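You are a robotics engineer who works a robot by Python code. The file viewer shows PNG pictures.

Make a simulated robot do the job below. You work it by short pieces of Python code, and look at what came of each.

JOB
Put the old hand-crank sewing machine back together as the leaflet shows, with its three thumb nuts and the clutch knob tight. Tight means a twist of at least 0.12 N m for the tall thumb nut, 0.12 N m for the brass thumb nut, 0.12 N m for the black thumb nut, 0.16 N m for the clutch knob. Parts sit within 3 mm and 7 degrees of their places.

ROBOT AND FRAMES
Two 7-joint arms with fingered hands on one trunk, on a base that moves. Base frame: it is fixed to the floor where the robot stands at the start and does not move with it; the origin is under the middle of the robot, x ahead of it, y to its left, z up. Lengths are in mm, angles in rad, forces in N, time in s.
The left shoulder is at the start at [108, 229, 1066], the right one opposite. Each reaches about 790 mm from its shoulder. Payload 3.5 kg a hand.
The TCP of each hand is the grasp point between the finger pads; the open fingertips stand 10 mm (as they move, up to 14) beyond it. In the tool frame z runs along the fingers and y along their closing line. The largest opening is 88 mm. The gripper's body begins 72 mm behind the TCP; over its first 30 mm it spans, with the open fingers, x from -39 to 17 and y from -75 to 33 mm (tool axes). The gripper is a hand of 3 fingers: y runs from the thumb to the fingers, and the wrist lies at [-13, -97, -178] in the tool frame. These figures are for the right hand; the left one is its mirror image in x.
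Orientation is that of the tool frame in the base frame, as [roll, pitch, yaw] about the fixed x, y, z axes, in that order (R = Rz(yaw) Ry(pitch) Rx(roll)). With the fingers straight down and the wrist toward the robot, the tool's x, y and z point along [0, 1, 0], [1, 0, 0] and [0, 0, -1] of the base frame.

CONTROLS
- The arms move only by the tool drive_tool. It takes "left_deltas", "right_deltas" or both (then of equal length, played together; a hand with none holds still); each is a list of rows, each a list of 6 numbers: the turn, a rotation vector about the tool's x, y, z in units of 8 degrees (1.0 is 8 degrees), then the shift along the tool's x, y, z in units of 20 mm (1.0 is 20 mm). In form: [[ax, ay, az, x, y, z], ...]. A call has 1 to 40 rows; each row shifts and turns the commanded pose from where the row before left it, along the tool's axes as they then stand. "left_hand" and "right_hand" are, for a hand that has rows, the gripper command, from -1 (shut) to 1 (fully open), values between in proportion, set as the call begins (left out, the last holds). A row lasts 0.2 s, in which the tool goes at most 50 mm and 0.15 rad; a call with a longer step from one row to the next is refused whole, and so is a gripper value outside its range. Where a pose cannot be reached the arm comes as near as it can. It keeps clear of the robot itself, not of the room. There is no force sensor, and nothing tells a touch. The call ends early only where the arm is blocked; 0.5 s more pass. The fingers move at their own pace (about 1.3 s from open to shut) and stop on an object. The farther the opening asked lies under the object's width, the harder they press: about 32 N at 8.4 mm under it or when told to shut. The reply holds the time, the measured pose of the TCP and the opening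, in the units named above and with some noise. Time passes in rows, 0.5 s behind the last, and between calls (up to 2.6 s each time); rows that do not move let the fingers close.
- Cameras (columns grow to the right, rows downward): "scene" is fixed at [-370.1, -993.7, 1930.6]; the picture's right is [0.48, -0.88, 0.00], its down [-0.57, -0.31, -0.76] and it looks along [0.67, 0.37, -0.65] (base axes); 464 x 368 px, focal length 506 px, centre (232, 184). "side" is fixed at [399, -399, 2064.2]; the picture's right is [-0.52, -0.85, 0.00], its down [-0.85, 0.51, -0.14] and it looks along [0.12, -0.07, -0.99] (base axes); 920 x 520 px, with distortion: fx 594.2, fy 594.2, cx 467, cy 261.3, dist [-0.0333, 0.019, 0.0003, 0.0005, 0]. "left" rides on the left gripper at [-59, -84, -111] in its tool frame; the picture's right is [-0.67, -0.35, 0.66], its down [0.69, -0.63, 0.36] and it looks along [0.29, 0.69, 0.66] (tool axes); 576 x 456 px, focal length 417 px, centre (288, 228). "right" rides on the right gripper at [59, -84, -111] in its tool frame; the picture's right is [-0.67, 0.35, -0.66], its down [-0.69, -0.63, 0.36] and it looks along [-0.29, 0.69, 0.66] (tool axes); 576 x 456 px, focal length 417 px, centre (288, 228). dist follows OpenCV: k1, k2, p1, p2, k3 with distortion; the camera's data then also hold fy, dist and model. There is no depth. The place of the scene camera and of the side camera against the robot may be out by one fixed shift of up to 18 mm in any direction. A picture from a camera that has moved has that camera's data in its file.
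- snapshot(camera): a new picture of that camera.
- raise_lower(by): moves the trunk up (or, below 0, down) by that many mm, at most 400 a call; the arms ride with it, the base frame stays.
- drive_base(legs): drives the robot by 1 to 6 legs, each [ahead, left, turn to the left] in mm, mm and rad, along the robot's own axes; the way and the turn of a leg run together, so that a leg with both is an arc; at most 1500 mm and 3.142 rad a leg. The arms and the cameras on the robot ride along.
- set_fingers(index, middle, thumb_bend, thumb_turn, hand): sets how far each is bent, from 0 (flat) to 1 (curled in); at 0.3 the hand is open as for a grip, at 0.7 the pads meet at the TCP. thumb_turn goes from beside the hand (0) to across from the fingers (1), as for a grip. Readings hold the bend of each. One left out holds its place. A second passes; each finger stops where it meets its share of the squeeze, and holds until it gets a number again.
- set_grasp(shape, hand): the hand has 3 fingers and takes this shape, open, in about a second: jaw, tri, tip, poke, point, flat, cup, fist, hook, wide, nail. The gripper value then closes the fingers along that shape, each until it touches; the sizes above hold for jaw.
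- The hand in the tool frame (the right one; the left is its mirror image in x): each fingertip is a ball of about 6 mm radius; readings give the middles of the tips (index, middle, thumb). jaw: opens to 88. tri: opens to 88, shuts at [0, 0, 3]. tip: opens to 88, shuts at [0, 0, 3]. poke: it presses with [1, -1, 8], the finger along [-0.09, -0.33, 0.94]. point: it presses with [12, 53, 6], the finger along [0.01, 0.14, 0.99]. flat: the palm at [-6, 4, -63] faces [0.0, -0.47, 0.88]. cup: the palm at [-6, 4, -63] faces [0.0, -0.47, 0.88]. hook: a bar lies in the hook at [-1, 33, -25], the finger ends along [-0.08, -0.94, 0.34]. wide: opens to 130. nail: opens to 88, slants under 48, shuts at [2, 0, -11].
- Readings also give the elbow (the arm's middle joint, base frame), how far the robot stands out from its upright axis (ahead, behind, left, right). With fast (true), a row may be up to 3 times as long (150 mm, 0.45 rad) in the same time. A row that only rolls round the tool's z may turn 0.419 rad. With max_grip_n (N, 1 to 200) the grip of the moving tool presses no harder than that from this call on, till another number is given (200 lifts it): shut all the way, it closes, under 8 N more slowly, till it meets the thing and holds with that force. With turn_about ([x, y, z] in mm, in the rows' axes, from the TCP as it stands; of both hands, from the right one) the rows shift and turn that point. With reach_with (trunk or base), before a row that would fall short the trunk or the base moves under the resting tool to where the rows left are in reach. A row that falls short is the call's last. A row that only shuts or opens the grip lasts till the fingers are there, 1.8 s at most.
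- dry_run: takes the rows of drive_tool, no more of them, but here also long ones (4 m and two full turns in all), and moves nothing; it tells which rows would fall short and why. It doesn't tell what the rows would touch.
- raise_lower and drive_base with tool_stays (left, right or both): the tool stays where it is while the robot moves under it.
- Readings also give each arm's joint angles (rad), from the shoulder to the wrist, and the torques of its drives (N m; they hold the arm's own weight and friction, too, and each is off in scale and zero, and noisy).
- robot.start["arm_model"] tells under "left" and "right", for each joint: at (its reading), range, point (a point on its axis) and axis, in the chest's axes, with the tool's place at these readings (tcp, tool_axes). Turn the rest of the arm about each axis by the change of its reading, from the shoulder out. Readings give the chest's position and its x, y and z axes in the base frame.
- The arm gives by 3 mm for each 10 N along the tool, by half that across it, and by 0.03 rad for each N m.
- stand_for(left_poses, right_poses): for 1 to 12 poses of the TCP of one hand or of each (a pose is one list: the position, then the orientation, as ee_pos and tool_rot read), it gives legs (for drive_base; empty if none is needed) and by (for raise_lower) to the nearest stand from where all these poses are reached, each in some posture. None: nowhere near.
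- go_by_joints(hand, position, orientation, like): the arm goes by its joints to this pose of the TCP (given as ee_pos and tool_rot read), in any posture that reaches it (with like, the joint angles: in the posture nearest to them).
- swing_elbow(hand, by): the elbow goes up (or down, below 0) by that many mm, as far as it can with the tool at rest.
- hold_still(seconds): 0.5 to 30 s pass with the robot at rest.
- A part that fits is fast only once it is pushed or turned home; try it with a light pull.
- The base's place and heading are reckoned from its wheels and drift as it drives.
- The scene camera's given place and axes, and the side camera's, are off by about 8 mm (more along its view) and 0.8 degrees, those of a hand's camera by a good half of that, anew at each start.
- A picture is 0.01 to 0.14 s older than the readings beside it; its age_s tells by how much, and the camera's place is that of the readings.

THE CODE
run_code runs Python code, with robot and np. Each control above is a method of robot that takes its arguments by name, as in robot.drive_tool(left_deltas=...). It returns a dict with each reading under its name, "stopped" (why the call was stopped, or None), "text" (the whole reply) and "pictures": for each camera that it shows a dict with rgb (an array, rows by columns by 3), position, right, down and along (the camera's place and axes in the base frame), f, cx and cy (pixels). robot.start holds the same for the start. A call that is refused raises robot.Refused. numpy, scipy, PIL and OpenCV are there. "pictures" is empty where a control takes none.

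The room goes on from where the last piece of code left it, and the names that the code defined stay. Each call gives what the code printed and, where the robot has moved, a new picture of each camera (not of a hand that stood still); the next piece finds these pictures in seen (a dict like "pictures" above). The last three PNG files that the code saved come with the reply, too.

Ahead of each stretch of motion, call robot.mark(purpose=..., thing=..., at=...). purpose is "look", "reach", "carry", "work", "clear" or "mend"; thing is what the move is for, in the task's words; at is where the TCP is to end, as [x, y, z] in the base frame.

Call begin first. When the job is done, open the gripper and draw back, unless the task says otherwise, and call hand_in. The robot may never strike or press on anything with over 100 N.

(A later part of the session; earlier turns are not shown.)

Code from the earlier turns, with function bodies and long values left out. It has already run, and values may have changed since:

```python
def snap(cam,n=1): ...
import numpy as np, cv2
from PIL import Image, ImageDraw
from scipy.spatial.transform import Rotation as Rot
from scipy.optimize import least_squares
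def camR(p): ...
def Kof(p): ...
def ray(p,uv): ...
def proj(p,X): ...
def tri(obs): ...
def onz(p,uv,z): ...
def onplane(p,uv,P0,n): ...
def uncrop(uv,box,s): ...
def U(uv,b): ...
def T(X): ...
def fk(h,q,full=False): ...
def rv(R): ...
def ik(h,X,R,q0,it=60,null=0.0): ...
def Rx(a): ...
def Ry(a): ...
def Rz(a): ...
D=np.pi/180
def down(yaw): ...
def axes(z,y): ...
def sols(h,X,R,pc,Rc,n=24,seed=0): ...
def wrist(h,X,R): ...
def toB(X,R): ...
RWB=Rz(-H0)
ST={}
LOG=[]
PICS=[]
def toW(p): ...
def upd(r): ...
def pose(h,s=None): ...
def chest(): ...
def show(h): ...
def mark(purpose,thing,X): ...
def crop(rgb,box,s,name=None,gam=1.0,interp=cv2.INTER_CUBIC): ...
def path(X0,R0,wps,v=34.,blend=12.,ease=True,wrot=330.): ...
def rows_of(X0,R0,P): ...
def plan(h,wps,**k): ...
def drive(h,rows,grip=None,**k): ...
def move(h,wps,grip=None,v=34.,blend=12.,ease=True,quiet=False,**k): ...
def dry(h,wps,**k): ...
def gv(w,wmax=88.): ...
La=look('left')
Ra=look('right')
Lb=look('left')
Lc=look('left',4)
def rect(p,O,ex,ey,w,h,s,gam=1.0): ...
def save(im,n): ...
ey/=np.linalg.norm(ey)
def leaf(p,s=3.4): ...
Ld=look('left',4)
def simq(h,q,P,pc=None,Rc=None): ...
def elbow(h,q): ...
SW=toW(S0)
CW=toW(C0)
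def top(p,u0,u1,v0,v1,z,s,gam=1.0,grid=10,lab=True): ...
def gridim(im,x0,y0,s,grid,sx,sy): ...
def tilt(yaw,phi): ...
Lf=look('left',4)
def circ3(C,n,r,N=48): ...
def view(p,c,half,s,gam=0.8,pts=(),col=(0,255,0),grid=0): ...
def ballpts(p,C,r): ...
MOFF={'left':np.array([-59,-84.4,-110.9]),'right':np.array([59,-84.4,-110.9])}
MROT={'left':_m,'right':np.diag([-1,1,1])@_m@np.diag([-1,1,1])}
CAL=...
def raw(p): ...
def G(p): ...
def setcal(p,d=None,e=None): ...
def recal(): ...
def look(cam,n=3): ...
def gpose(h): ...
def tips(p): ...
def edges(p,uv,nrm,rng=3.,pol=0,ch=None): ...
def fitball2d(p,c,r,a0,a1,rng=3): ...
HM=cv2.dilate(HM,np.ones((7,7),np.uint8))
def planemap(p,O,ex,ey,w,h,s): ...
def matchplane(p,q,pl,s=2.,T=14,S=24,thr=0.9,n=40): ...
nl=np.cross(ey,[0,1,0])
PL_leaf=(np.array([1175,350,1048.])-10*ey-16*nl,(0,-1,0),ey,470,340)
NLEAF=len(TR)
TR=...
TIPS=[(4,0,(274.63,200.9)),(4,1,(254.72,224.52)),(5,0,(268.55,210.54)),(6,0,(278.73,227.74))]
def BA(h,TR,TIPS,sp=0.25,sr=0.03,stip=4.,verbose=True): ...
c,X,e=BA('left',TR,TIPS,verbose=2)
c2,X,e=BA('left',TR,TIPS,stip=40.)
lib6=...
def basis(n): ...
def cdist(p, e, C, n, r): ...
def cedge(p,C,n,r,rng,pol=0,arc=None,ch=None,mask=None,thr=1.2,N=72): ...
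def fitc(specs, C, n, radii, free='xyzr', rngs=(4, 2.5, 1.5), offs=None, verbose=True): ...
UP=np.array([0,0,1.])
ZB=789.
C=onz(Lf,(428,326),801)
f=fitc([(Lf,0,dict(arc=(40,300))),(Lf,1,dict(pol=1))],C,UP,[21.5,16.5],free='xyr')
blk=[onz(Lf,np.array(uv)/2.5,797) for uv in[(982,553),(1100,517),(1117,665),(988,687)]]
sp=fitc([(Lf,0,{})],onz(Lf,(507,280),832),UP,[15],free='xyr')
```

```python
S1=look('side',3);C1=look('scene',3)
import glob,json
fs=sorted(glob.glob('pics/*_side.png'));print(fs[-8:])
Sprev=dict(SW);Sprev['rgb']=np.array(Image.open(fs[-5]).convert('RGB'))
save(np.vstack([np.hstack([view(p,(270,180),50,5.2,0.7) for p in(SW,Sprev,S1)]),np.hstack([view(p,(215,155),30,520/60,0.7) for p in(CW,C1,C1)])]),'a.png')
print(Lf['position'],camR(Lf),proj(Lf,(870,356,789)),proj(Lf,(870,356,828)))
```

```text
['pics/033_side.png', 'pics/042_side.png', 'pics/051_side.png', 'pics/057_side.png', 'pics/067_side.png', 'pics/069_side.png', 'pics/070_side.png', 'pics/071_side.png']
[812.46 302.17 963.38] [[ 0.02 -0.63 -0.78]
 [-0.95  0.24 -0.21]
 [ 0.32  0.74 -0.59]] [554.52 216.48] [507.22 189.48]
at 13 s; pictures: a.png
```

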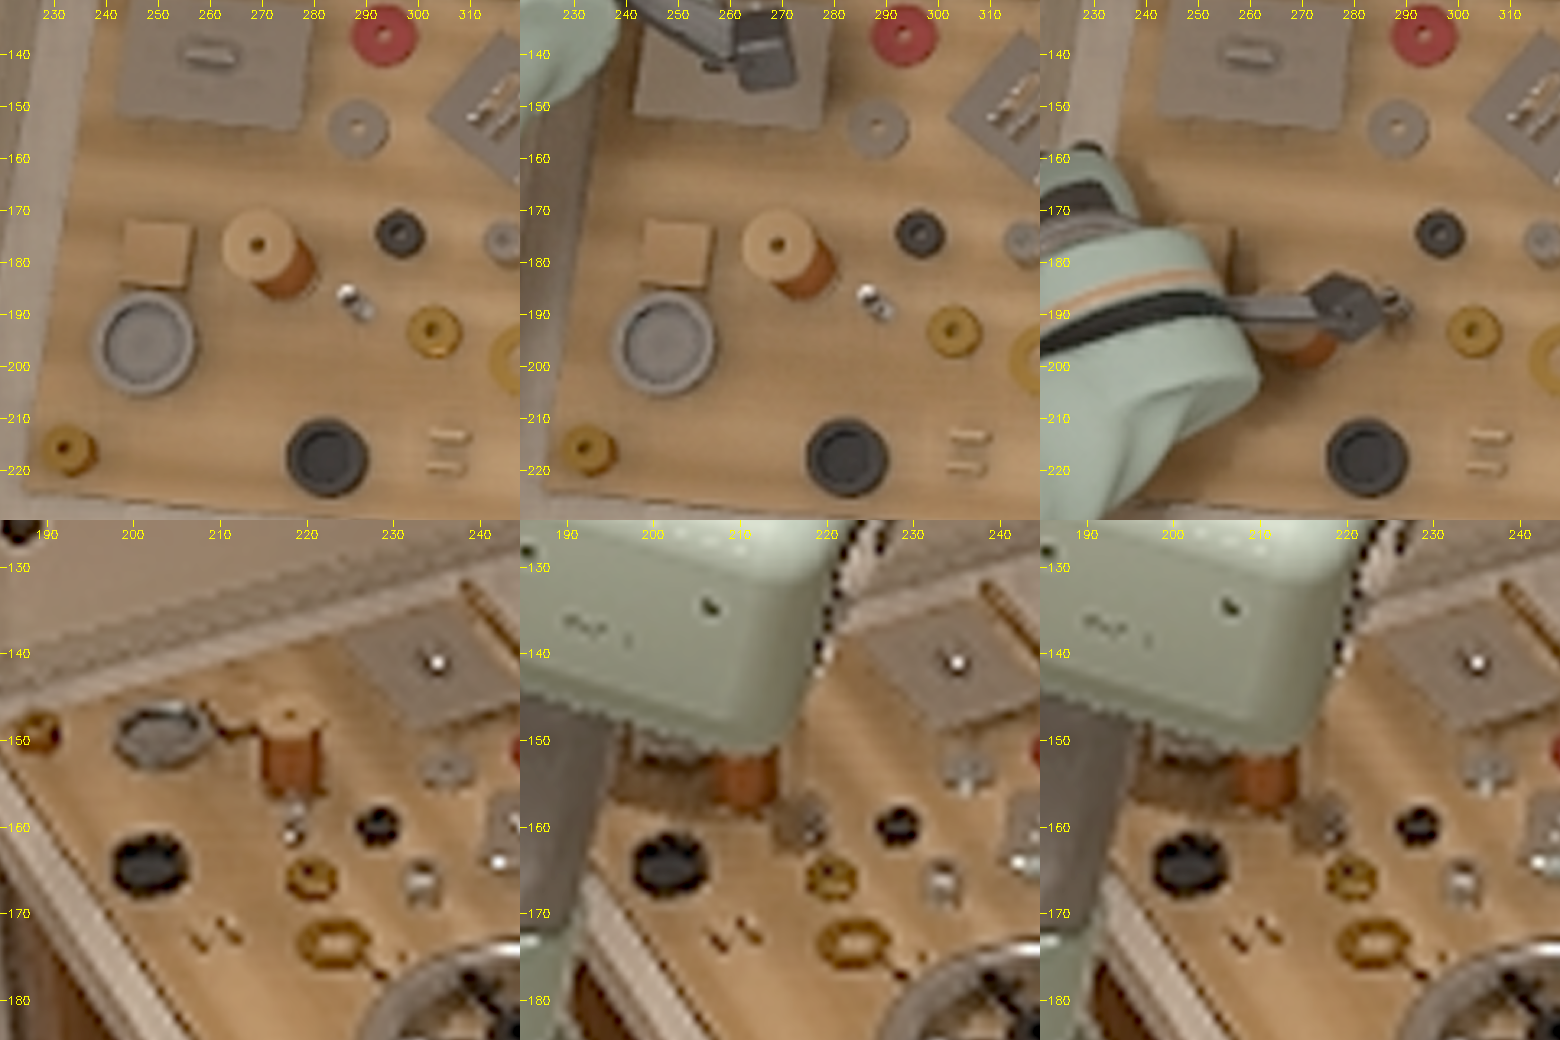

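```python
def gmove(h,wps,grip=None,v=34.,blend=12.,ease=True,quiet=False,**k):
    X0,R0=gpose(h)
    r=drive(h,rows_of(X0,R0,path(X0,R0,wps,v=v,blend=blend,ease=ease)),grip,**k)
    X,R=gpose(h);Xt=np.array(wps[-1][0],float);Rt=[w[1] for w in wps if w[1] is not None]
    if not quiet:
        print(h,'t',ST['clock'],'X',X.round(1),'err',(X-Xt).round(1),(rv(R@Rt[-1].T)/D).round(1) if Rt else '','w',ST[h+'_width'],'elb',(RWB@np.array(ST[h+'_elbow'])).round(),'q',np.array(ST[h+'_joint angles']))
    return r
Rg=tilt(48,12)
mark('reach','the shuttle race (grey ring)',(833,412,800))
r=gmove('left',[(np.array([832.5,412.5,820])-4*Rg[:,2],Rg)],grip=gv(53),v=20)
Lg=look('left',4);print(ST['left_fingertips'])
f=fitc([(Lf,0,dict(arc=(60,290))),(Lf,1,dict(pol=1)),(Lg,0,dict(arc=(130,300))),(Lg,1,dict(pol=1))],(832.5,412.5,797.5),UP,[22,16.8],free='xyzr',rngs=(6,3,1.5))
save(view(Lg,(345,320),(130,120),4.5,0.6,f['rings']+[circ3(np.r_[f['C'][:2],ZB],UP,f['r'][0])]+[np.r_[ballpts(Lg,tips(Lg)[0],6),ballpts(Lg,tips(Lg)[2],6)]]),'a.png')
```

```text
left t 14.9 X [833.5 413.3 824.9] err [0.4 1.4 1. ] [ 0.2 -0.   0. ] w 54.0 elb [ 557.  420. 1151.] q [ 1.35  2.13 -1.53  2.33  1.28 -1.4   2.04]
[[-0.3, 32.0, 3.3], [7.0, -3.5, -38.8], [0.3, -33.1, 3.0]]
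C [831.95 408.79 802.06] n  r [21.46 16.44] o [0. 0.] N [49, 72, 34, 45] med 0.25
at 15 s; pictures: scene, left, side, a.png
```

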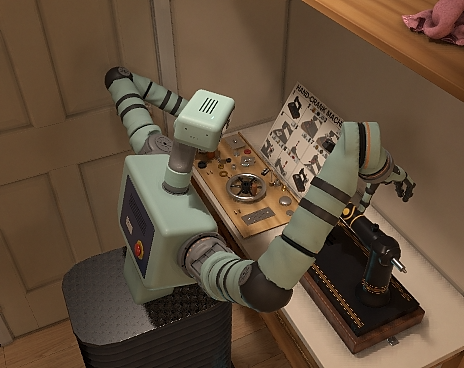

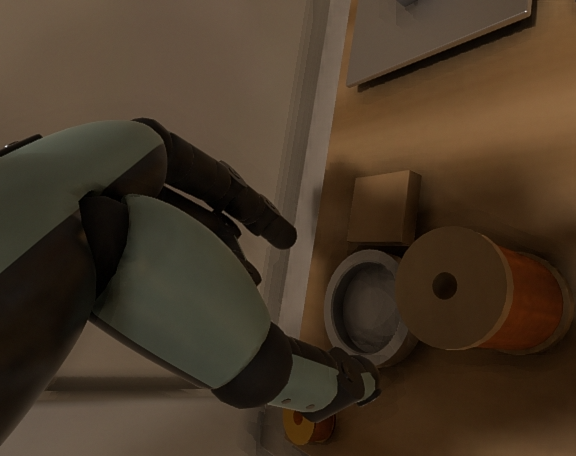

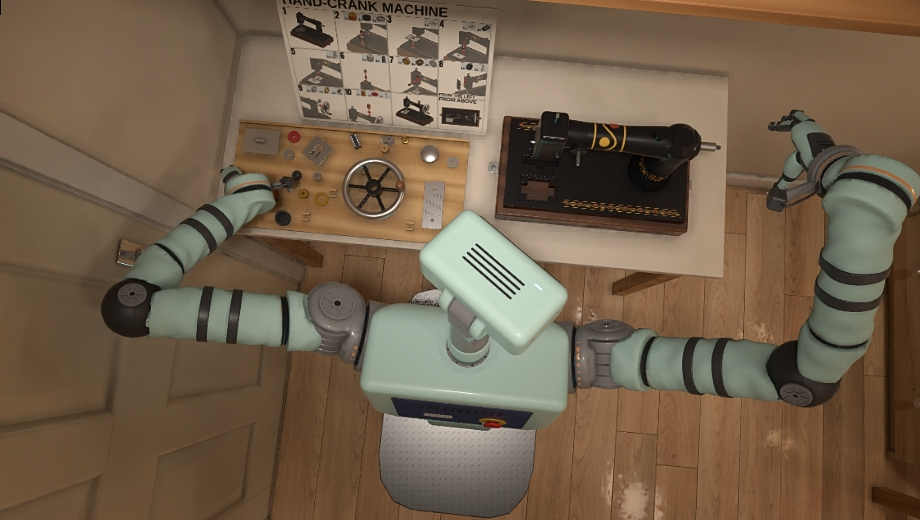

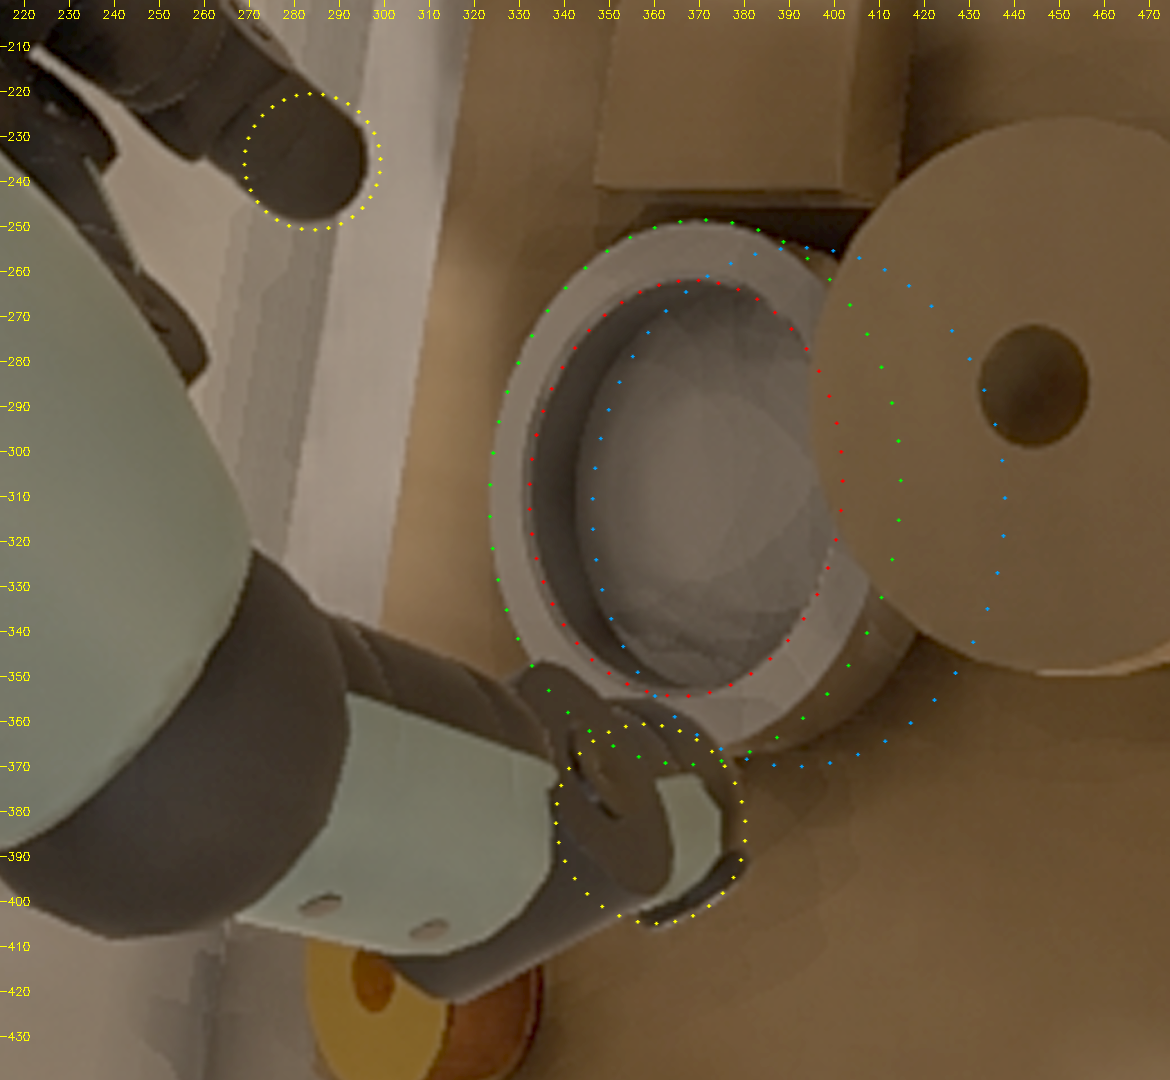

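```python
f=fitc([(Lf,0,dict(arc=(20,300),pol=-1)),(Lf,1,dict(pol=1)),(Lg,0,dict(arc=[(140,290),(30,75)],pol=-1)),(Lg,1,dict(pol=1,arc=(30,300)))],(832,409,802),UP,[21.5,16.5],free='xyzrn',rngs=(3,2,1.5))
race=f
sp=fitc([(Lf,0,dict(pol=1)),(Lg,0,dict(pol=1))],(839.5,358,832),UP,[3],free='xyzr',rngs=(8,3,1.5))
save(np.hstack([view(Lf,(435,300),(65,100),5,0.6,f['rings']+[circ3(f['C']-9*f['n'],f['n'],f['r'][0])]),view(Lg,(380,270),(70,100),5,0.6,f['rings']+[circ3(f['C']-9*f['n'],f['n'],f['r'][0])])]),'a.png')
```

```text
C [832.08 409.6  800.77] n [-0.008, -0.025, 1.0] r [21.49 16.44] o [0. 0.] N [51, 72, 34, 49] med 0.22
C [839.93 358.95 831.95] n  r [3.11] o  N [72, 72] med 0.21
at 15 s; pictures: a.png
```

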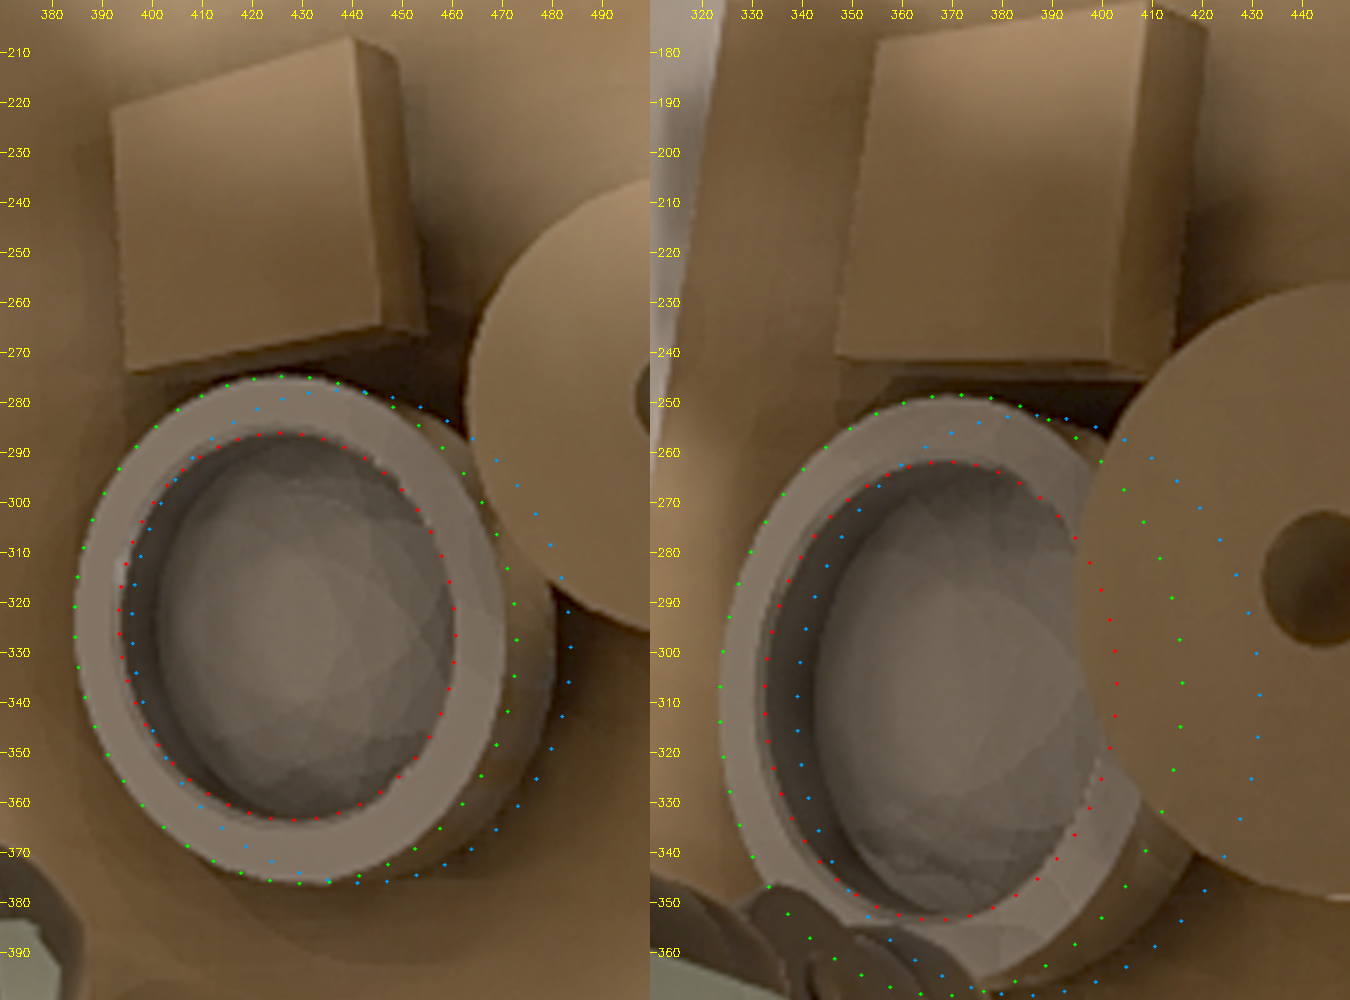

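```python
B=[[(Lf['id'],a),(Lg['id'],b)] for a,b in[((392.0,221.2),(355.3,177.6)),((440.3,207),(408.6,169.6)),((445.8,264.7),(401.6,241.3)),((395,274),(347,241)),((449.3,211.5),(421.3,175.5))]]
for o in B: print(*tri([(PICS[i],uv) for i,uv in o]))
f=fitc([(Lf,0,dict(arc=(-15,75),pol=-1)),(Lf,1,dict(pol=1,arc=(-70,80))),(Lg,0,dict(arc=[(25,75)],pol=-1)),(Lg,1,dict(pol=1,arc=(25,80))),
        (Lf,2,dict(arc=(100,270),pol=-1)),(Lg,2,dict(arc=(140,270),pol=-1)),(Lf,3,dict(arc=(120,250),pol=1)),(Lg,3,dict(arc=(120,250),pol=1))],(832.2,410,800.5),UP,[20.8,17,21.6,16.2],offs=[0,0,-0.8,-0.8],free='xyzr',rngs=(3,2,1.5))
race=f
g=fitc([(Lf,0,dict(arc=(-10,60),pol=0)),(Lg,0,dict(arc=(25,60)))],np.r_[f['C'][:2],792],UP,[f['r'][2]],free='z',rngs=(2,1.5))
```

```text
[882.62 422.35 801.79] [0.14 0.14]
[880.96 393.93 804.89] [0.11 0.11]
[856.42 397.05 800.16] [0.03 0.03]
[856.68 424.2  799.78] [0.02 0.02]
[881.38 394.78 796.27] [0.01 0.01]
C [832.09 409.44 802.34] n  r [21.53 17.16 21.41 16.14] o [ 0.   0.  -0.8 -0.8] N [17, 28, 4, 11, 35, 25, 25, 24] med 0.12
C [832.09 409.44 793.32] n  r [21.41] o  N [1, 1] med 0.43
at 15 s; pictures: none, as the robot has not moved
```

```python
mark('reach','the shuttle race (grey ring)',(832.5,410,800.5))
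Pg=np.array([832.1,410.5,797.3])
r=gmove('left',[(Pg-3.2*Rg[:,2],Rg)],v=12)
def shut(h,n=12,grip=-1):
    r=drive(h,[[0]*6],grip,max_grip_n=n); print('width',ST[h+'_width'],ST[h+'_fingertips']); return r
r=shut('left',14)
Lh=look('left',4);print(G(Lh)[0])
save(view(Lh,(330,310),(110,110),4,0.6,[circ3((832.1,410.5,800.5),UP,21.6)]+[np.r_[ballpts(Lh,tips(Lh)[0],6),ballpts(Lh,tips(Lh)[2],6)]]),'a.png')
```

```text
left t 16.2 X [830.6 411.7 799.2] err [-1.9  1.6 -1.2] [0.2 0.  0. ] w 54.1 elb [ 571.  423. 1146.] q [ 1.3   2.08 -1.57  2.32  1.19 -1.37  2.11]
width 34.7 [[0.2, 23.6, 4.1], [7.6, -2.9, -43.6], [0.3, -25.6, 2.5]]
[830.7  411.61 799.19]
at 18 s; pictures: scene, left, side, a.png
```

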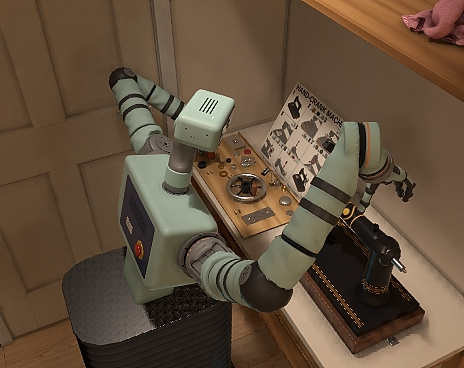

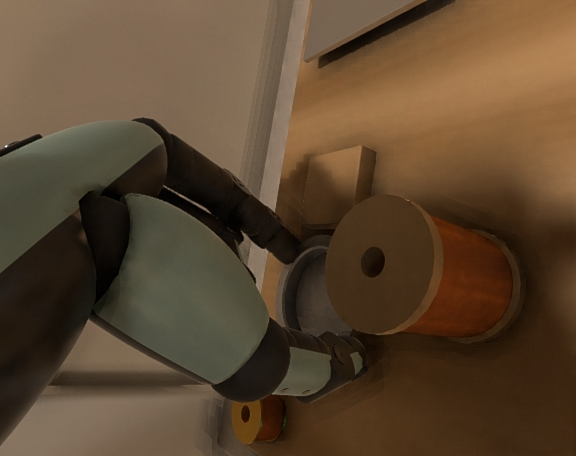

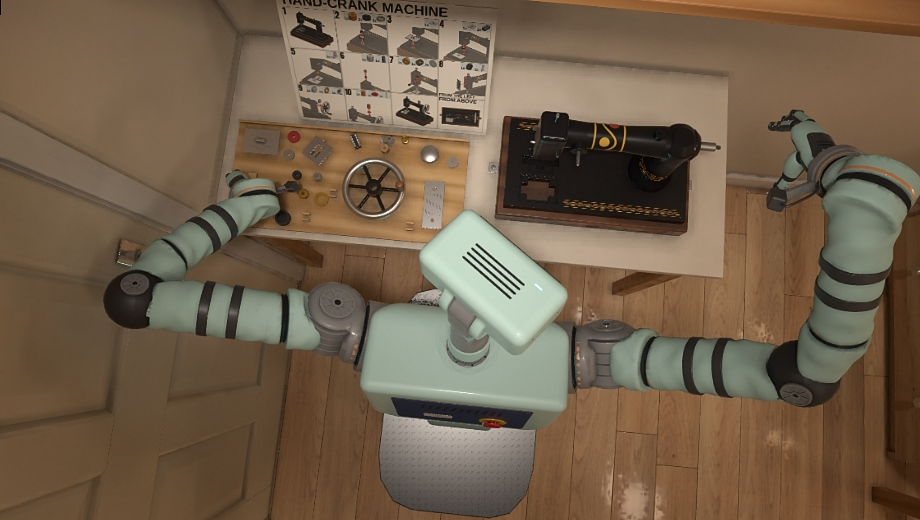

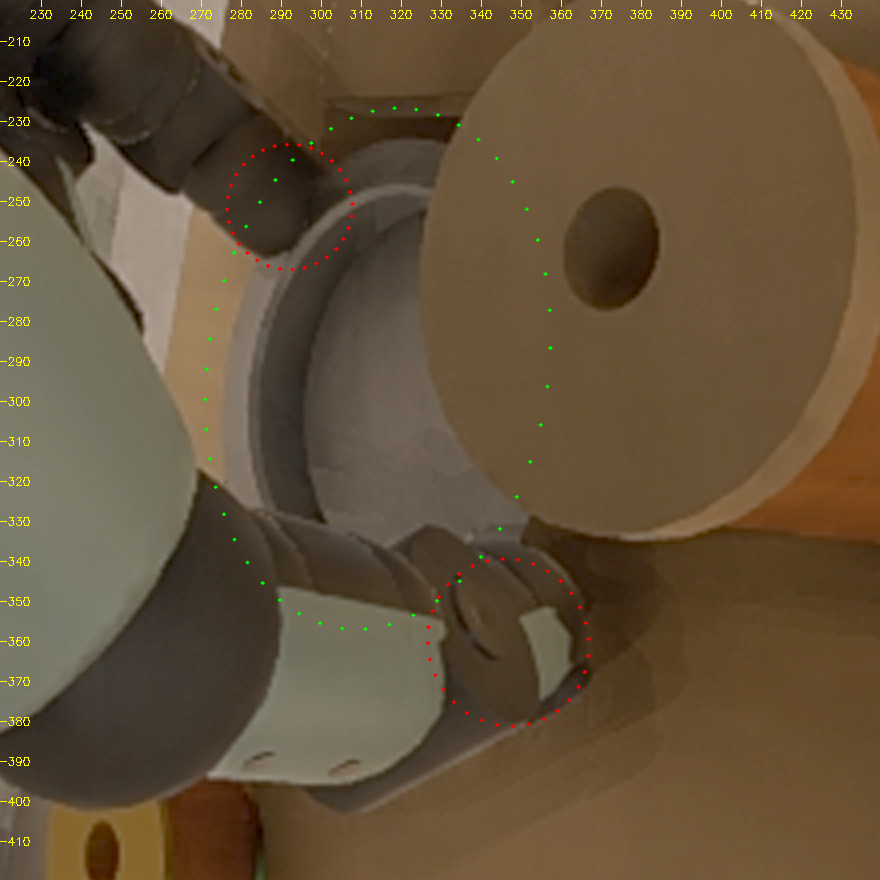

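```python
sp=fitc([(Lh,0,dict(pol=1))],(839.9,359,832),UP,[3.1],free='xyr',rngs=(6,3,1.5))
sp=fitc([(Lf,0,dict(pol=1)),(Lg,0,dict(pol=1)),(Lh,0,dict(pol=1))],(839.9,359,832),UP,[3.1],free='xyzr',rngs=(5,3,1.5))
bb=fitc([(Lf,0,dict(pol=1)),(Lh,0,dict(pol=1))],(785,434.8,803),UP,[2.5],free='xyzr',rngs=(6,3,1.5))
P=np.array([[856.4,397,800],[856.7,424.2,800],[884.5,398,800],[884.5,425,800]])
save(np.hstack([view(Lh,(335,190),(50,55),8,0.5,[P]),view(Lh,(295,255),(50,55),8,0.45,[ballpts(Lh,tips(Lh)[0],6)])]),'a.png')
print(ST['left_bend'],ST['left_joint torques'],LOG[-2]['left_joint torques'],LOG[-3]['left_joint torques'])
```

```text
C [838.41 356.53 832.  ] n  r [2.96] o  N [72] med 0.06
C [839.93 358.96 831.94] n  r [3.11] o  N [72, 72, 5] med 0.22
C [784.59 437.2  800.09] n  r [2.95] o  N [72, 48] med 0.13
[0.53, 0.96, 0.54, 1.0] [3.71, 7.43, 5.03, -0.11, -0.29, -0.15, 0.01] [3.62, 6.96, 5.02, 0.04, -0.33, -0.12, 0.02] [3.5, 6.53, 5.37, -0.39, -0.28, -0.13, 0.01]
at 18 s; pictures: a.png
```

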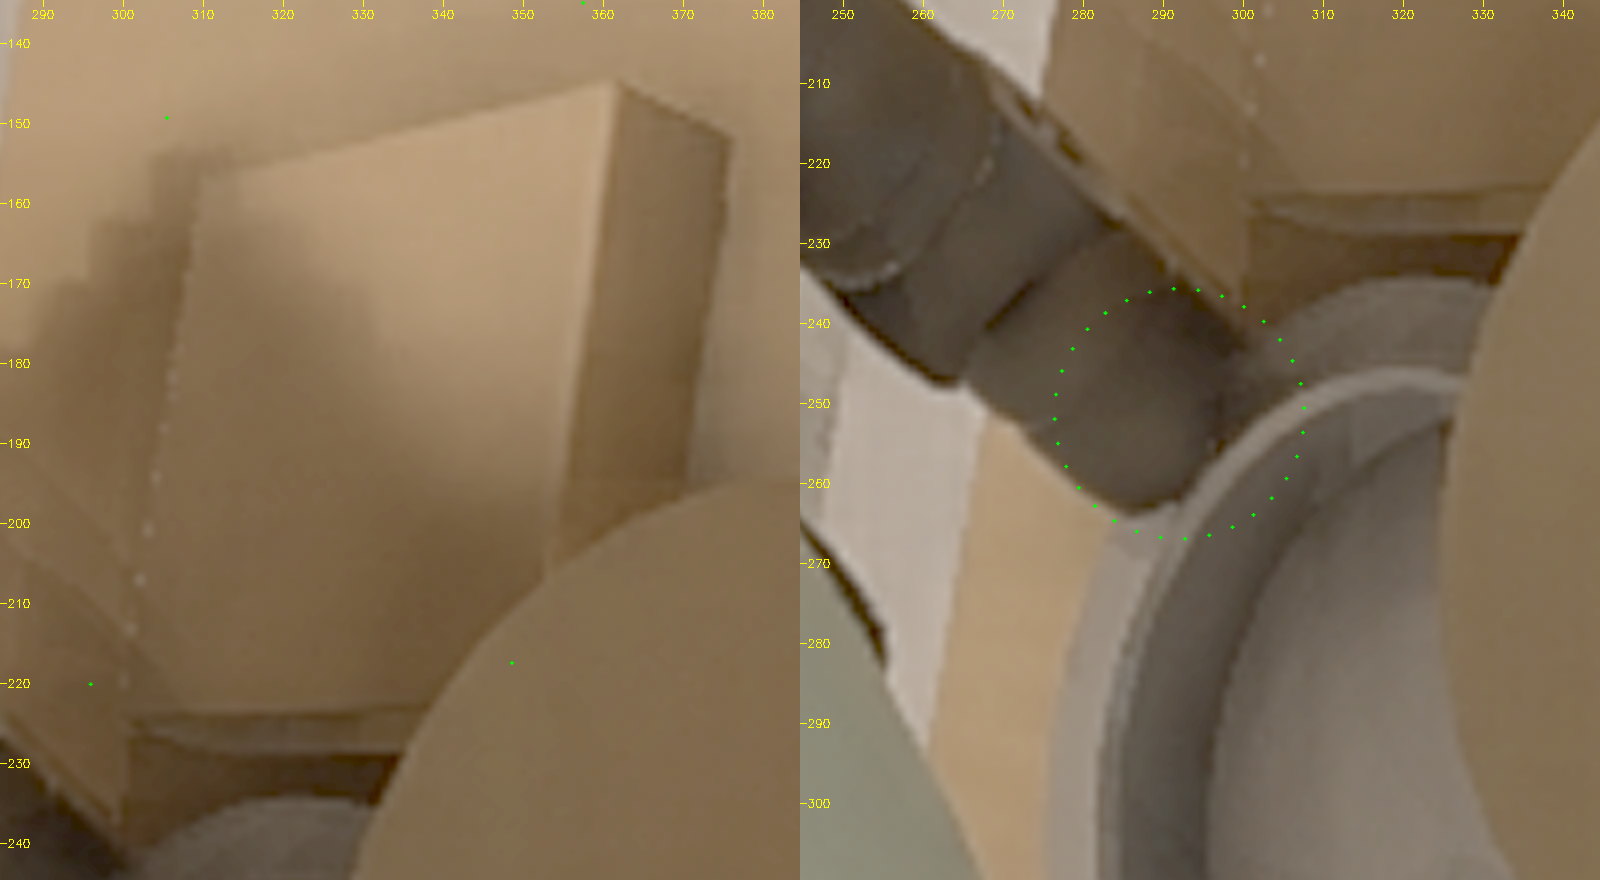

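```python
Rb=look('right',3)
def shift(p,q,box):
    x0,y0,x1,y1=box;a=cv2.cvtColor(p['rgb'],cv2.COLOR_RGB2GRAY).astype(np.float32);b=cv2.cvtColor(q['rgb'],cv2.COLOR_RGB2GRAY).astype(np.float32)
    W=np.float32([[1,0,x0],[0,1,y0]]);cc,W=cv2.findTransformECC(a[y0:y1,x0:x1],b,W,cv2.MOTION_TRANSLATION,(3,100,1e-6),None,3);return W[:,2]-[x0,y0],cc
print(G(Ra)[0],G(Rb)[0],rv(G(Rb)[1]@G(Ra)[1].T)/D)
for box,z in[((130,260,175,300),1040),((50,160,90,200),1075),((80,340,112,372),785)]:
    c=((box[0]+box[2])/2,(box[1]+box[3])/2);X=onz(Ra,c,z);print(shift(Ra,Rb,box),'predicted',proj(Rb,X)-c)
for s in LOG: print(s['clock'],pose('right',s)[0],RWB@np.array(s['chest position']),np.array(s['chest axes'][0]).round(4).tolist(),s['right_joint angles'][:4],s['robot x, y, heading'])
```

```text
[ 839.24 -505.44 1266.81] [ 839.25 -502.92 1268.87] [-0.26 -0.13 -0.01]
(array([1.18, 0.95]), 0.9945136849076057) predicted [-0.2   2.22]
(array([2.19, 1.6 ]), 0.998481586267975) predicted [0.59 2.93]
(array([0.53, 0.36]), 0.9980157521888208) predicted [-1.02  1.15]
0.0 [ 553.62  -94.45 1267.8 ] [  45.75   33.15 1041.4 ] [0.9601, 0.0004, -0.2797] [0.656, 2.299, 0.386, 1.393] [-0.2, -1.0, -0.0]
3.2 [ 839.87 -505.73 1266.1 ] [ 510.04  -98.73 1042.1 ] [0.7674, -0.5766, -0.2804] [0.653, 2.299, 0.386, 1.391] [309.0, -343.8, -0.648]
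5.7 [ 838.19 -504.6  1267.6 ] [ 509.35  -96.76 1041.2 ] [0.7673, -0.5768, -0.2801] [0.656, 2.299, 0.384, 1.391] [308.9, -343.6, -0.646]
8.5 [ 838.14 -502.66 1268.4 ] [ 508.61  -96.93 1041.4 ] [0.7673, -0.577, -0.2799] [0.654, 2.299, 0.384, 1.389] [308.9, -343.6, -0.646]
10.5 [ 838.28 -502.68 1268.2 ] [ 508.68  -96.51 1041.7 ] [0.7673, -0.5772, -0.2796] [0.653, 2.297, 0.384, 1.389] [308.9, -343.6, -0.646]
11.4 [ 838.2  -502.74 1268.2 ] [ 508.74  -96.59 1041.7 ] [0.7673, -0.5771, -0.2796] [0.653, 2.297, 0.384, 1.389] [308.9, -343.6, -0.646]
13.5 [ 838.2  -502.74 1268.2 ] [ 507.75  -95.57 1043.3 ] [0.7678, -0.5775, -0.2775] [0.651, 2.293, 0.384, 1.395] [308.9, -343.6, -0.646]
14.9 [ 838.28 -502.68 1268.2 ] [ 507.97  -95.53 1043.2 ] [0.7677, -0.5775, -0.2778] [0.653, 2.293, 0.384, 1.395] [308.9, -343.6, -0.646]
16.2 [ 838.14 -502.66 1268.3 ] [ 507.89  -95.59 1043.3 ] [0.7677, -0.5775, -0.2777] [0.653, 2.293, 0.384, 1.395] [308.9, -343.6, -0.646]
17.7 [ 838.2  -502.74 1268.2 ] [ 507.97  -95.53 1043.3 ] [0.7677, -0.5775, -0.2777] [0.653, 2.293, 0.384, 1.395] [308.9, -343.6, -0.646]
at 18 s; pictures: none, as the robot has not moved
```

```python
def cen2d(p,C,r,n=UP,rngs=(7,3,1.5),**kw):
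    kw.setdefault('pol',1)
    f=fitc([(p,0,kw)],C,n,[r],free='xyr' if abs(n[2])>0.7 else ('yzr' if abs(n[0])>0.7 else 'xzr'),rngs=rngs,verbose=False);return (p['id'],proj(p,f['C']))
f_,g_,h_=Lf['id'],Lg['id'],Lh['id']
NEW=[[cen2d(Lf,(839.9,359,832),3.1),cen2d(Lg,(839.9,359,832),3.1),cen2d(Lh,(838.4,356.5,832),3)],
[cen2d(Lf,(784.6,437.2,800),2.9),cen2d(Lh,(784.6,437.2,800),2.9)],
[(f_,(392.0,221.2)),(g_,(355.3,177.6)),(h_,(309.7,156.8))],[(f_,(440.3,207)),(g_,(408.6,169.6)),(h_,(361.7,144.8))],
[(f_,(395,274)),(g_,(347,241)),(h_,(300.3,224.3))],[(f_,(449.3,211.5)),(g_,(421.3,175.5)),(h_,(376.5,151.7))],[(f_,(445.8,264.7)),(g_,(401.6,241.3))]]
save(np.hstack([view(Lf,(380,145),30,8,0.6),view(Lg,(355,75),30,8,0.6),view(Lh,(312,55),30,8,0.6)]),'a.png')
save(np.hstack([view(Lg,(525,25),30,8,0.6),view(Lh,(450,15),30,8,0.6),view(Lh,(480,285),60,4,0.6)]),'b.png')
c,X,e=BA('left',TR+NEW,TIPS+[(g_,0,(283,235))],sp=0.8,sr=0.12,verbose=2); print(X[NLEAF:],e[2*NLEAF:].round(1).tolist())
```

```text
cal [-3.2   5.11  4.01  0.27 -0.    0.01] sd [1.05 0.89 1.73 0.16 0.22 0.18] rms px 0.19 med 0.02
tip res [[-0.4, 2.1], [-1.1, -1.2], [-0.7, -0.0], [2.9, -0.8], [-0.5, -1.0]]
pose corr {0: [0.08, 0.13, -0.28, 0.05, -0.03, 0.0], 2: [0.29, -0.07, 0.44, -0.08, -0.04, -0.03], 3: [-0.64, 0.16, -0.34, 0.07, 0.08, -0.05], 4: [0.29, -0.49, 0.62, -0.05, -0.03, 0.1], 5: [-0.06, -0.0, -0.0, -0.0, 0.0, 0.0], 6: [-0.51, 0.85, 0.1, -0.01, 0.06, -0.01], 9: [0.41, 0.4, 0.01, 0.03, -0.03, -0.06], 10: [0.02, -0.78, -0.39, 0.02, -0.01, 0.05]}
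[[ 929.87  358.96  798.69]
 [ 954.8   388.94  807.56]
 [ 934.33  335.42  792.31]
 [ 947.51  -29.71  791.71]
 [ 946.31 -120.23  784.44]
 [ 957.39 -111.    783.43]
 [ 839.44  360.41  826.02]
 [ 782.46  438.2   799.07]
 [ 884.69  426.83  795.73]
 [ 884.34  399.04  795.51]
 [ 857.21  428.38  794.08]
 [ 884.4   399.15  787.5 ]
 [ 857.21  400.84  792.8 ]] [[0.2, -0.1], [-0.1, 0.1], [0.1, -0.1], [-0.1, 0.0], [-0.2, 0.1], [0.2, -0.1], [0.1, 0.0], [-0.0, 0.0], [0.1, 0.0], [-0.1, -0.0], [-0.2, -0.0], [0.1, -0.0], [0.1, 0.1], [-0.0, -0.0], [0.0, -0.1], [-0.1, -0.1], [0.0, 0.1], [0.1, 0.1], [-0.2, 0.1], [0.1, -0.2], [-0.2, 0.2], [0.4, 0.1], [-0.2, -0.1], [0.1, -0.1], [-0.1, -0.1], [0.0, 0.1], [-0.1, -0.4], [0.1, 0.1], [-0.0, 0.2], [0.0, 0.0], [-0.0, -0.0]]
at 18 s; pictures: a.png, b.png
```

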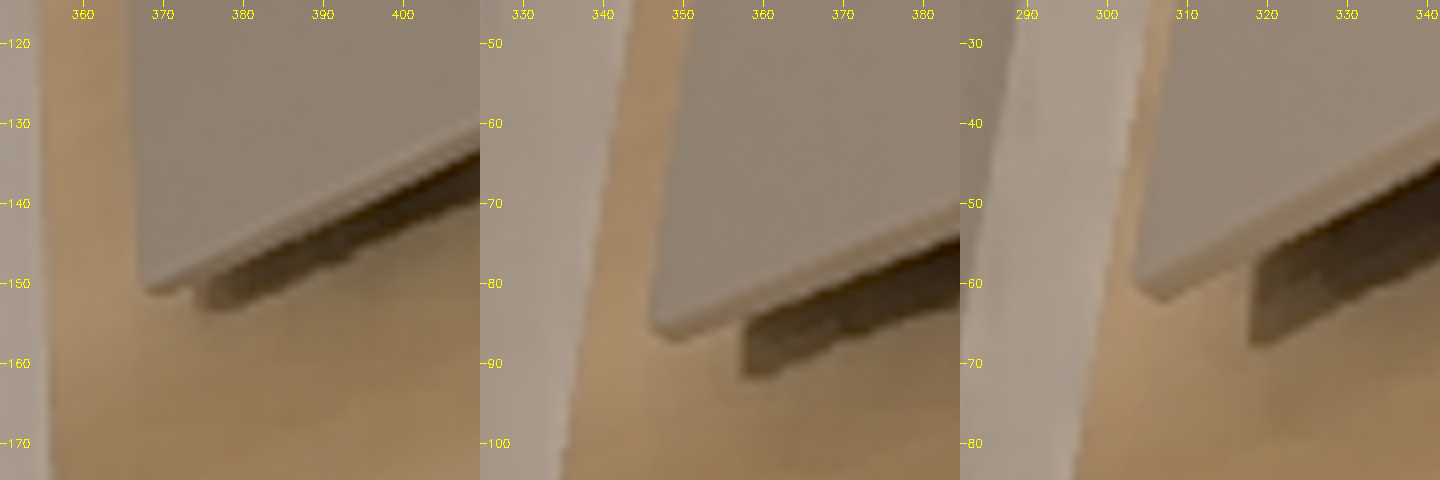

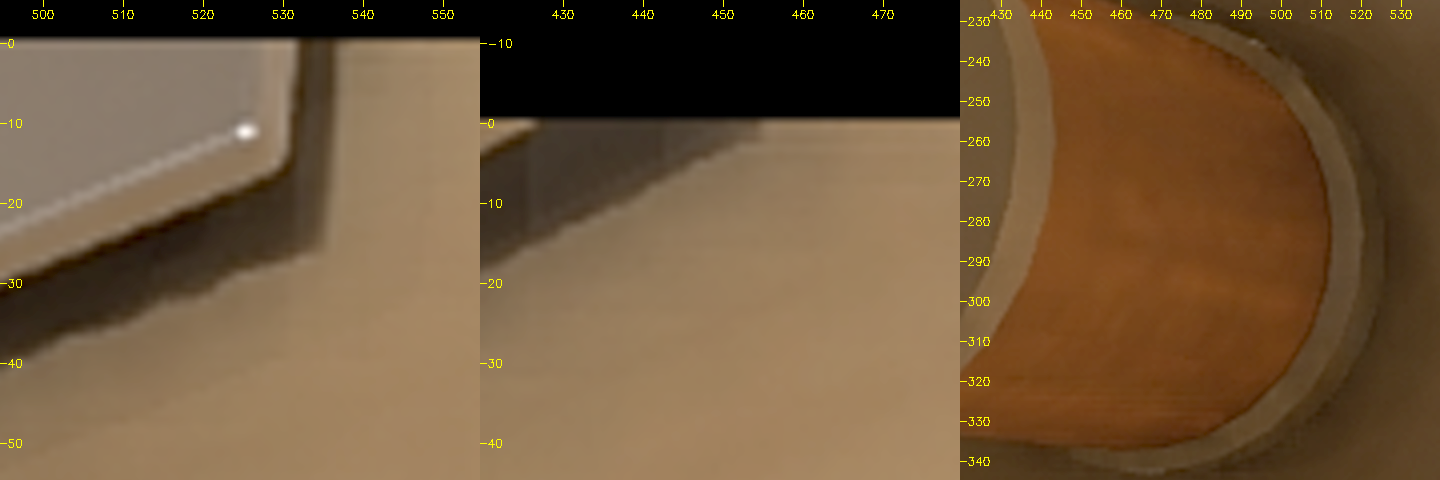

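```python
lib7=r'''
def setcal(p,d=None,e=None):
    c,Rc=raw(p);d=CAL[p['cam']] if d is None else d
    e=p.get('e') if e is None else e
    if e is not None: d=d+e
    R=Rot.from_rotvec(d[3:]*D).as_matrix()@Rc
    p['position']=c+Rc.T@d[:3];p['right'],p['down'],p['along']=R
    return p
def Gt(p):
    # tool pose that goes with the picture's corrected camera
    h=p['cam'];d=CAL[h];Rc=Rot.from_rotvec(d[3:]*D).as_matrix().T@camR(p);c=p['position']-Rc.T@d[:3]
    R=Rc.T@MROT[h];return c-R@MOFF[h],R
def tips(p):
    X,R=Gt(p);return [X+R@np.array(f) for f in p['st'][p['cam']+'_fingertips']]
def BA(h,TR,TIPS,sp=0.8,sr=0.12,stip=3.,verbose=1,extra=None,keep=True,fixcal=False):
    TR=[o for o in TR if PICS[o[0][0]]['cam']==h]
    ids=sorted({i for o in TR for i,_ in o});ix={i:k for k,i in enumerate(ids)};sc=np.r_[[sp]*3,[sr]*3]
    nt=len(TR);oi=np.array([ix[i] for o in TR for i,_ in o]);ot=np.array([k for k,o in enumerate(TR) for _ in o]);ouv=np.array([uv for o in TR for _,uv in o],float)
    TIPS=[t for t in TIPS if PICS[t[0]]['cam']==h];c0=CAL[h].copy()
    FT=np.array([MROT[h]@(np.array(PICS[i]['st'][h+'_fingertips'][k])-MOFF[h]) for i,k,uv in TIPS]).reshape(-1,3);FU=np.array([t[2] for t in TIPS]).reshape(-1,2)
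    c0s=np.array([raw(PICS[i])[0] for i in ids]);R0s=np.array([raw(PICS[i])[1] for i in ids])
    def res(x,full=False):
        d=x[:6]+x[6:].reshape(-1,6)*sc
        Rr=(Rot.from_rotvec(d[:,3:]*D).as_matrix()@R0s)[oi];C=(c0s+np.einsum('nji,nj->ni',R0s,d[:,:3]))[oi]
        n=np.c_[(ouv-[288,228])/417.2,np.ones(len(ouv))];d=np.einsum('nji,nj->ni',Rr,n);d/=np.linalg.norm(d,axis=1)[:,None]
        M=np.eye(3)-d[:,:,None]*d[:,None,:];w=np.ones(len(d))
        for it in range(2):
            A=np.zeros((nt,3,3));b=np.zeros((nt,3));np.add.at(A,ot,M*w[:,None,None]);np.add.at(b,ot,np.einsum('nij,nj->ni',M,C)*w[:,None])
            X=np.linalg.solve(A,b[...,None])[...,0];w=1e4/np.sum((X[ot]-C)**2,1)
        c=np.einsum('nij,nj->ni',Rr,X[ot]-C);e=c[:,:2]/c[:,2:]*417.2+[288,228]-ouv
        t=(FT-x[:3])@Rot.from_rotvec(x[3:6]*D).as_matrix().T;et=t[:,:2]/t[:,2:]*417.2+[288,228]-FU
        if full: return e,et,X
        e=e/0.3; e=np.sign(e)*np.sqrt(2*(np.sqrt(1+e*e)-1))
        return np.r_[e.ravel(),et.ravel()/stip,(x[:6]-c0)*1e3 if fixcal else np.r_[x[:3]/4,x[3:6]/0.4],x[6:],extra(X) if extra else []]
    f=least_squares(res,np.r_[CAL[h],np.zeros(6*len(ids))]);e,et,X=res(f.x,True)
    sd=np.sqrt(np.diag(np.linalg.inv(f.jac.T@f.jac)))[:6];E=f.x[6:].reshape(-1,6)*sc
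    if verbose:
        print('cal',f.x[:6],'sd',sd,'rms px',np.sqrt(np.mean(e**2)).round(2),'pose corr rms',E.std(0))
        if verbose>1: print('tip res',et.round(1).tolist());print({i:E[k].round(2).tolist() for k,i in enumerate(ids)})
    if keep:
        CAL[h]=f.x[:6].copy()
        for k,i in enumerate(ids): PICS[i]['e']=E[k]
    recal();return X,e
'''
open('lib7.py','w').write(lib7); exec(lib7)
TR[NLEAF].append((g_,(525.3,11)))
TR+=NEW+[[(f_,(367.3,150.3)),(g_,(346,85)),(h_,(303.3,59.8))]]
TIPS+=[(g_,0,(283,235))]
N=NLEAF
def extra(X):
    b=X[[N+8,N+9,N+10,N+12],2]
    return np.r_[(b-b.mean())/0.2,(X[N,2]-X[N+13,2])/0.3,(X[N+2,2]-X[N+3,2])/0.7,(X[N+11,2]+2-X[N+2,2])/0.8]
X,e=BA('left',TR,TIPS,verbose=2,extra=extra); print(X[N:])
f=fitc([(Lf,0,dict(arc=(-15,75),pol=-1)),(Lf,1,dict(pol=1,arc=(-70,80))),(Lg,0,dict(arc=[(25,75)],pol=-1)),(Lg,1,dict(pol=1,arc=(25,80))),
        (Lf,2,dict(arc=(100,270),pol=-1)),(Lg,2,dict(arc=(140,270),pol=-1)),(Lf,3,dict(arc=(120,250),pol=1)),(Lg,3,dict(arc=(120,250),pol=1))],onz(Lf,(427.5,324),798),UP,[21.3,17.4,22,16.5],offs=[0,0,-0.8,-0.8],free='xyzr',rngs=(3,2,1.5))
print(tips(Lh),Gt(Lh)[0],G(Lh)[0],pose('left')[0])
```

```text
cal [-3.74  4.63  5.54  0.43 -0.19 -0.32] sd [0.8  0.68 1.53 0.15 0.19 0.16] rms px 0.2 pose corr rms [0.38 0.61 0.51 0.07 0.09 0.12]
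tip res [[0.2, 0.4], [-0.6, -2.6], [-1.2, -0.2], [1.1, 1.2], [0.7, 0.3]]
{0: [0.49, -0.22, -0.1, -0.01, -0.04, 0.04], 2: [0.35, 0.29, 0.35, -0.07, -0.11, -0.0], 3: [-0.62, 0.31, -0.39, 0.09, 0.07, -0.03], 4: [0.02, -0.86, 0.71, -0.09, 0.02, 0.12], 6: [-0.02, 1.01, 0.68, -0.01, 0.16, 0.17], 9: [0.08, 0.44, -0.32, 0.07, -0.01, -0.11], 10: [-0.5, -0.66, -0.7, 0.06, -0.1, -0.21]}
[[ 931.03  360.86  795.75]
 [ 956.37  391.19  804.35]
 [ 935.34  337.09  789.56]
 [ 947.05  -28.65  789.71]
 [ 945.53 -119.29  782.16]
 [ 956.65 -110.07  781.09]
 [ 839.27  360.99  826.8 ]
 [ 783.26  437.12  800.97]
 [ 884.46  427.68  795.12]
 [ 884.11  400.08  794.84]
 [ 856.89  428.66  794.29]
 [ 884.16  400.26  786.71]
 [ 856.56  400.47  794.39]
 [ 931.47  440.93  795.84]]
C [831.72 415.54 793.47] n  r [22.73 18.29 22.75 14.12] o [ 0.   0.  -0.8 -0.8] N [17, 27, 5, 8, 35, 6, 20, 16] med 0.2
[array([846.03, 429.43, 796.  ]), array([830.49, 407.83, 844.21]), array([813.22, 392.77, 797.64])] [831.   411.21 799.99] [830.7  411.61 799.19] [832.05 410.95 800.  ]
at 18 s; pictures: none, as the robot has not moved
```

```python
ZB=787.2
f=fitc([(Lh,0,dict(pol=1,arc=(150,280)))],(831,411.5,795.0),UP,[17.0],free='xy',rngs=(5,3,1.5))
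f2=fitc([(Lh,0,dict(pol=-1,arc=[(165,200)])),(Lh,0,dict(pol=-1,arc=[(262,280)]))],np.r_[f['C'][:2],795.0],UP,[22.4],free='xy',rngs=(5,3,1.5))
save(view(Lh,(315,290),(60,70),6,0.5,f['rings']+f2['rings']),'a.png')
```

```text
C [830.33 414.21 795.  ] n  r [17.] o  N [25] med 0.11
C [830.11 414.55 795.  ] n  r [22.4] o  N [0, 6] med 0.05
at 18 s; pictures: a.png
```

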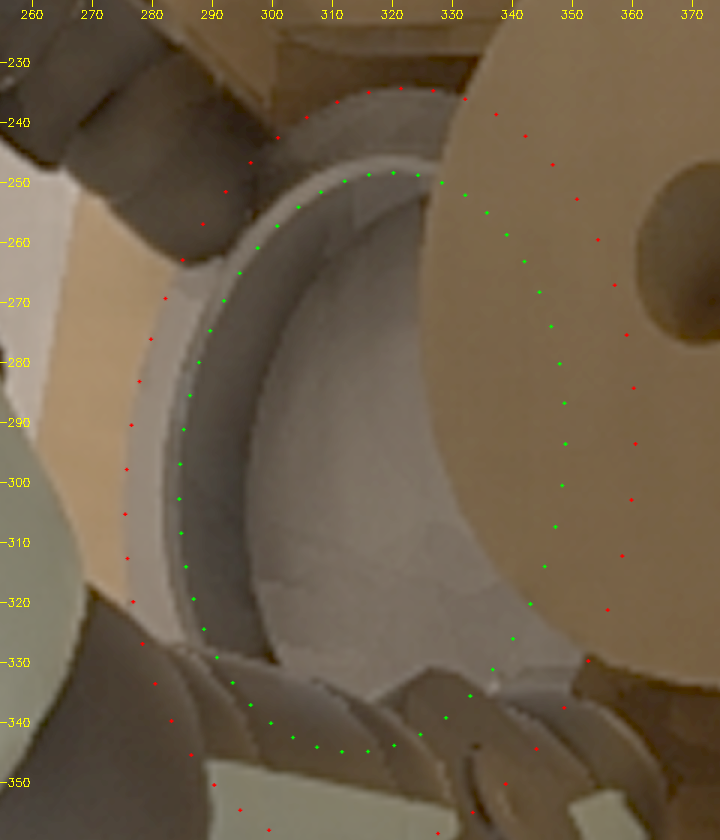

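```python
mark('mend','the shuttle race (grey ring): pinch it lower',(831,412,796))
r=drive('left',[[0]*6],gv(57))
Li=look('left',3)
def rel(h,d,rot=None,n=1,grip=None,quiet=False,**k):
    X0,R0=gpose(h);d=np.array(d,float);w=np.zeros(3) if rot is None else np.array(rot,float)*D
    P=[(X0+d*(i+1)/n,Rot.from_rotvec(w*(i+1)/n).as_matrix()@R0) for i in range(n)]
    r=drive(h,rows_of(X0,R0,P),grip,**k);X,R=gpose(h)
    if not quiet: print('moved',(X-X0).round(1),(rv(R@R0.T)/D).round(1),'G',X.round(1),'rd',pose(h)[0].round(1),'w',ST[h+'_width'],'tq',ST[h+'_joint torques'])
    return r
print(ST['left_joint torques'],ST['left_fingertips'])
r=rel('left',(0.5,0.8,-3.5),n=2)
Lj=look('left',3)
save(np.hstack([view(p,(315,300),(75,90),5,0.5,[np.r_[ballpts(p,tips(p)[0],6),ballpts(p,tips(p)[2],6)],circ3((830.3,413.2,796),UP,22.2)]) for p in(Li,Lj)]),'a.png')
```

```text
[3.62, 7.25, 4.97, -0.16, -0.35, -0.13, 0.03] [[0.0, 34.9, 3.9], [6.8, -3.3, -40.5], [0.2, -35.8, 3.5]]
moved [ 2.   0.9 -1.2] [-0.1 -0.  -0. ] G [832.7 412.5 798. ] rd [832.1 410.5 797.8] w 57.6 tq [3.03, 6.86, 3.8, 0.44, 0.01, 0.04, 0.06]
at 20 s; pictures: scene, left, side, a.png
```

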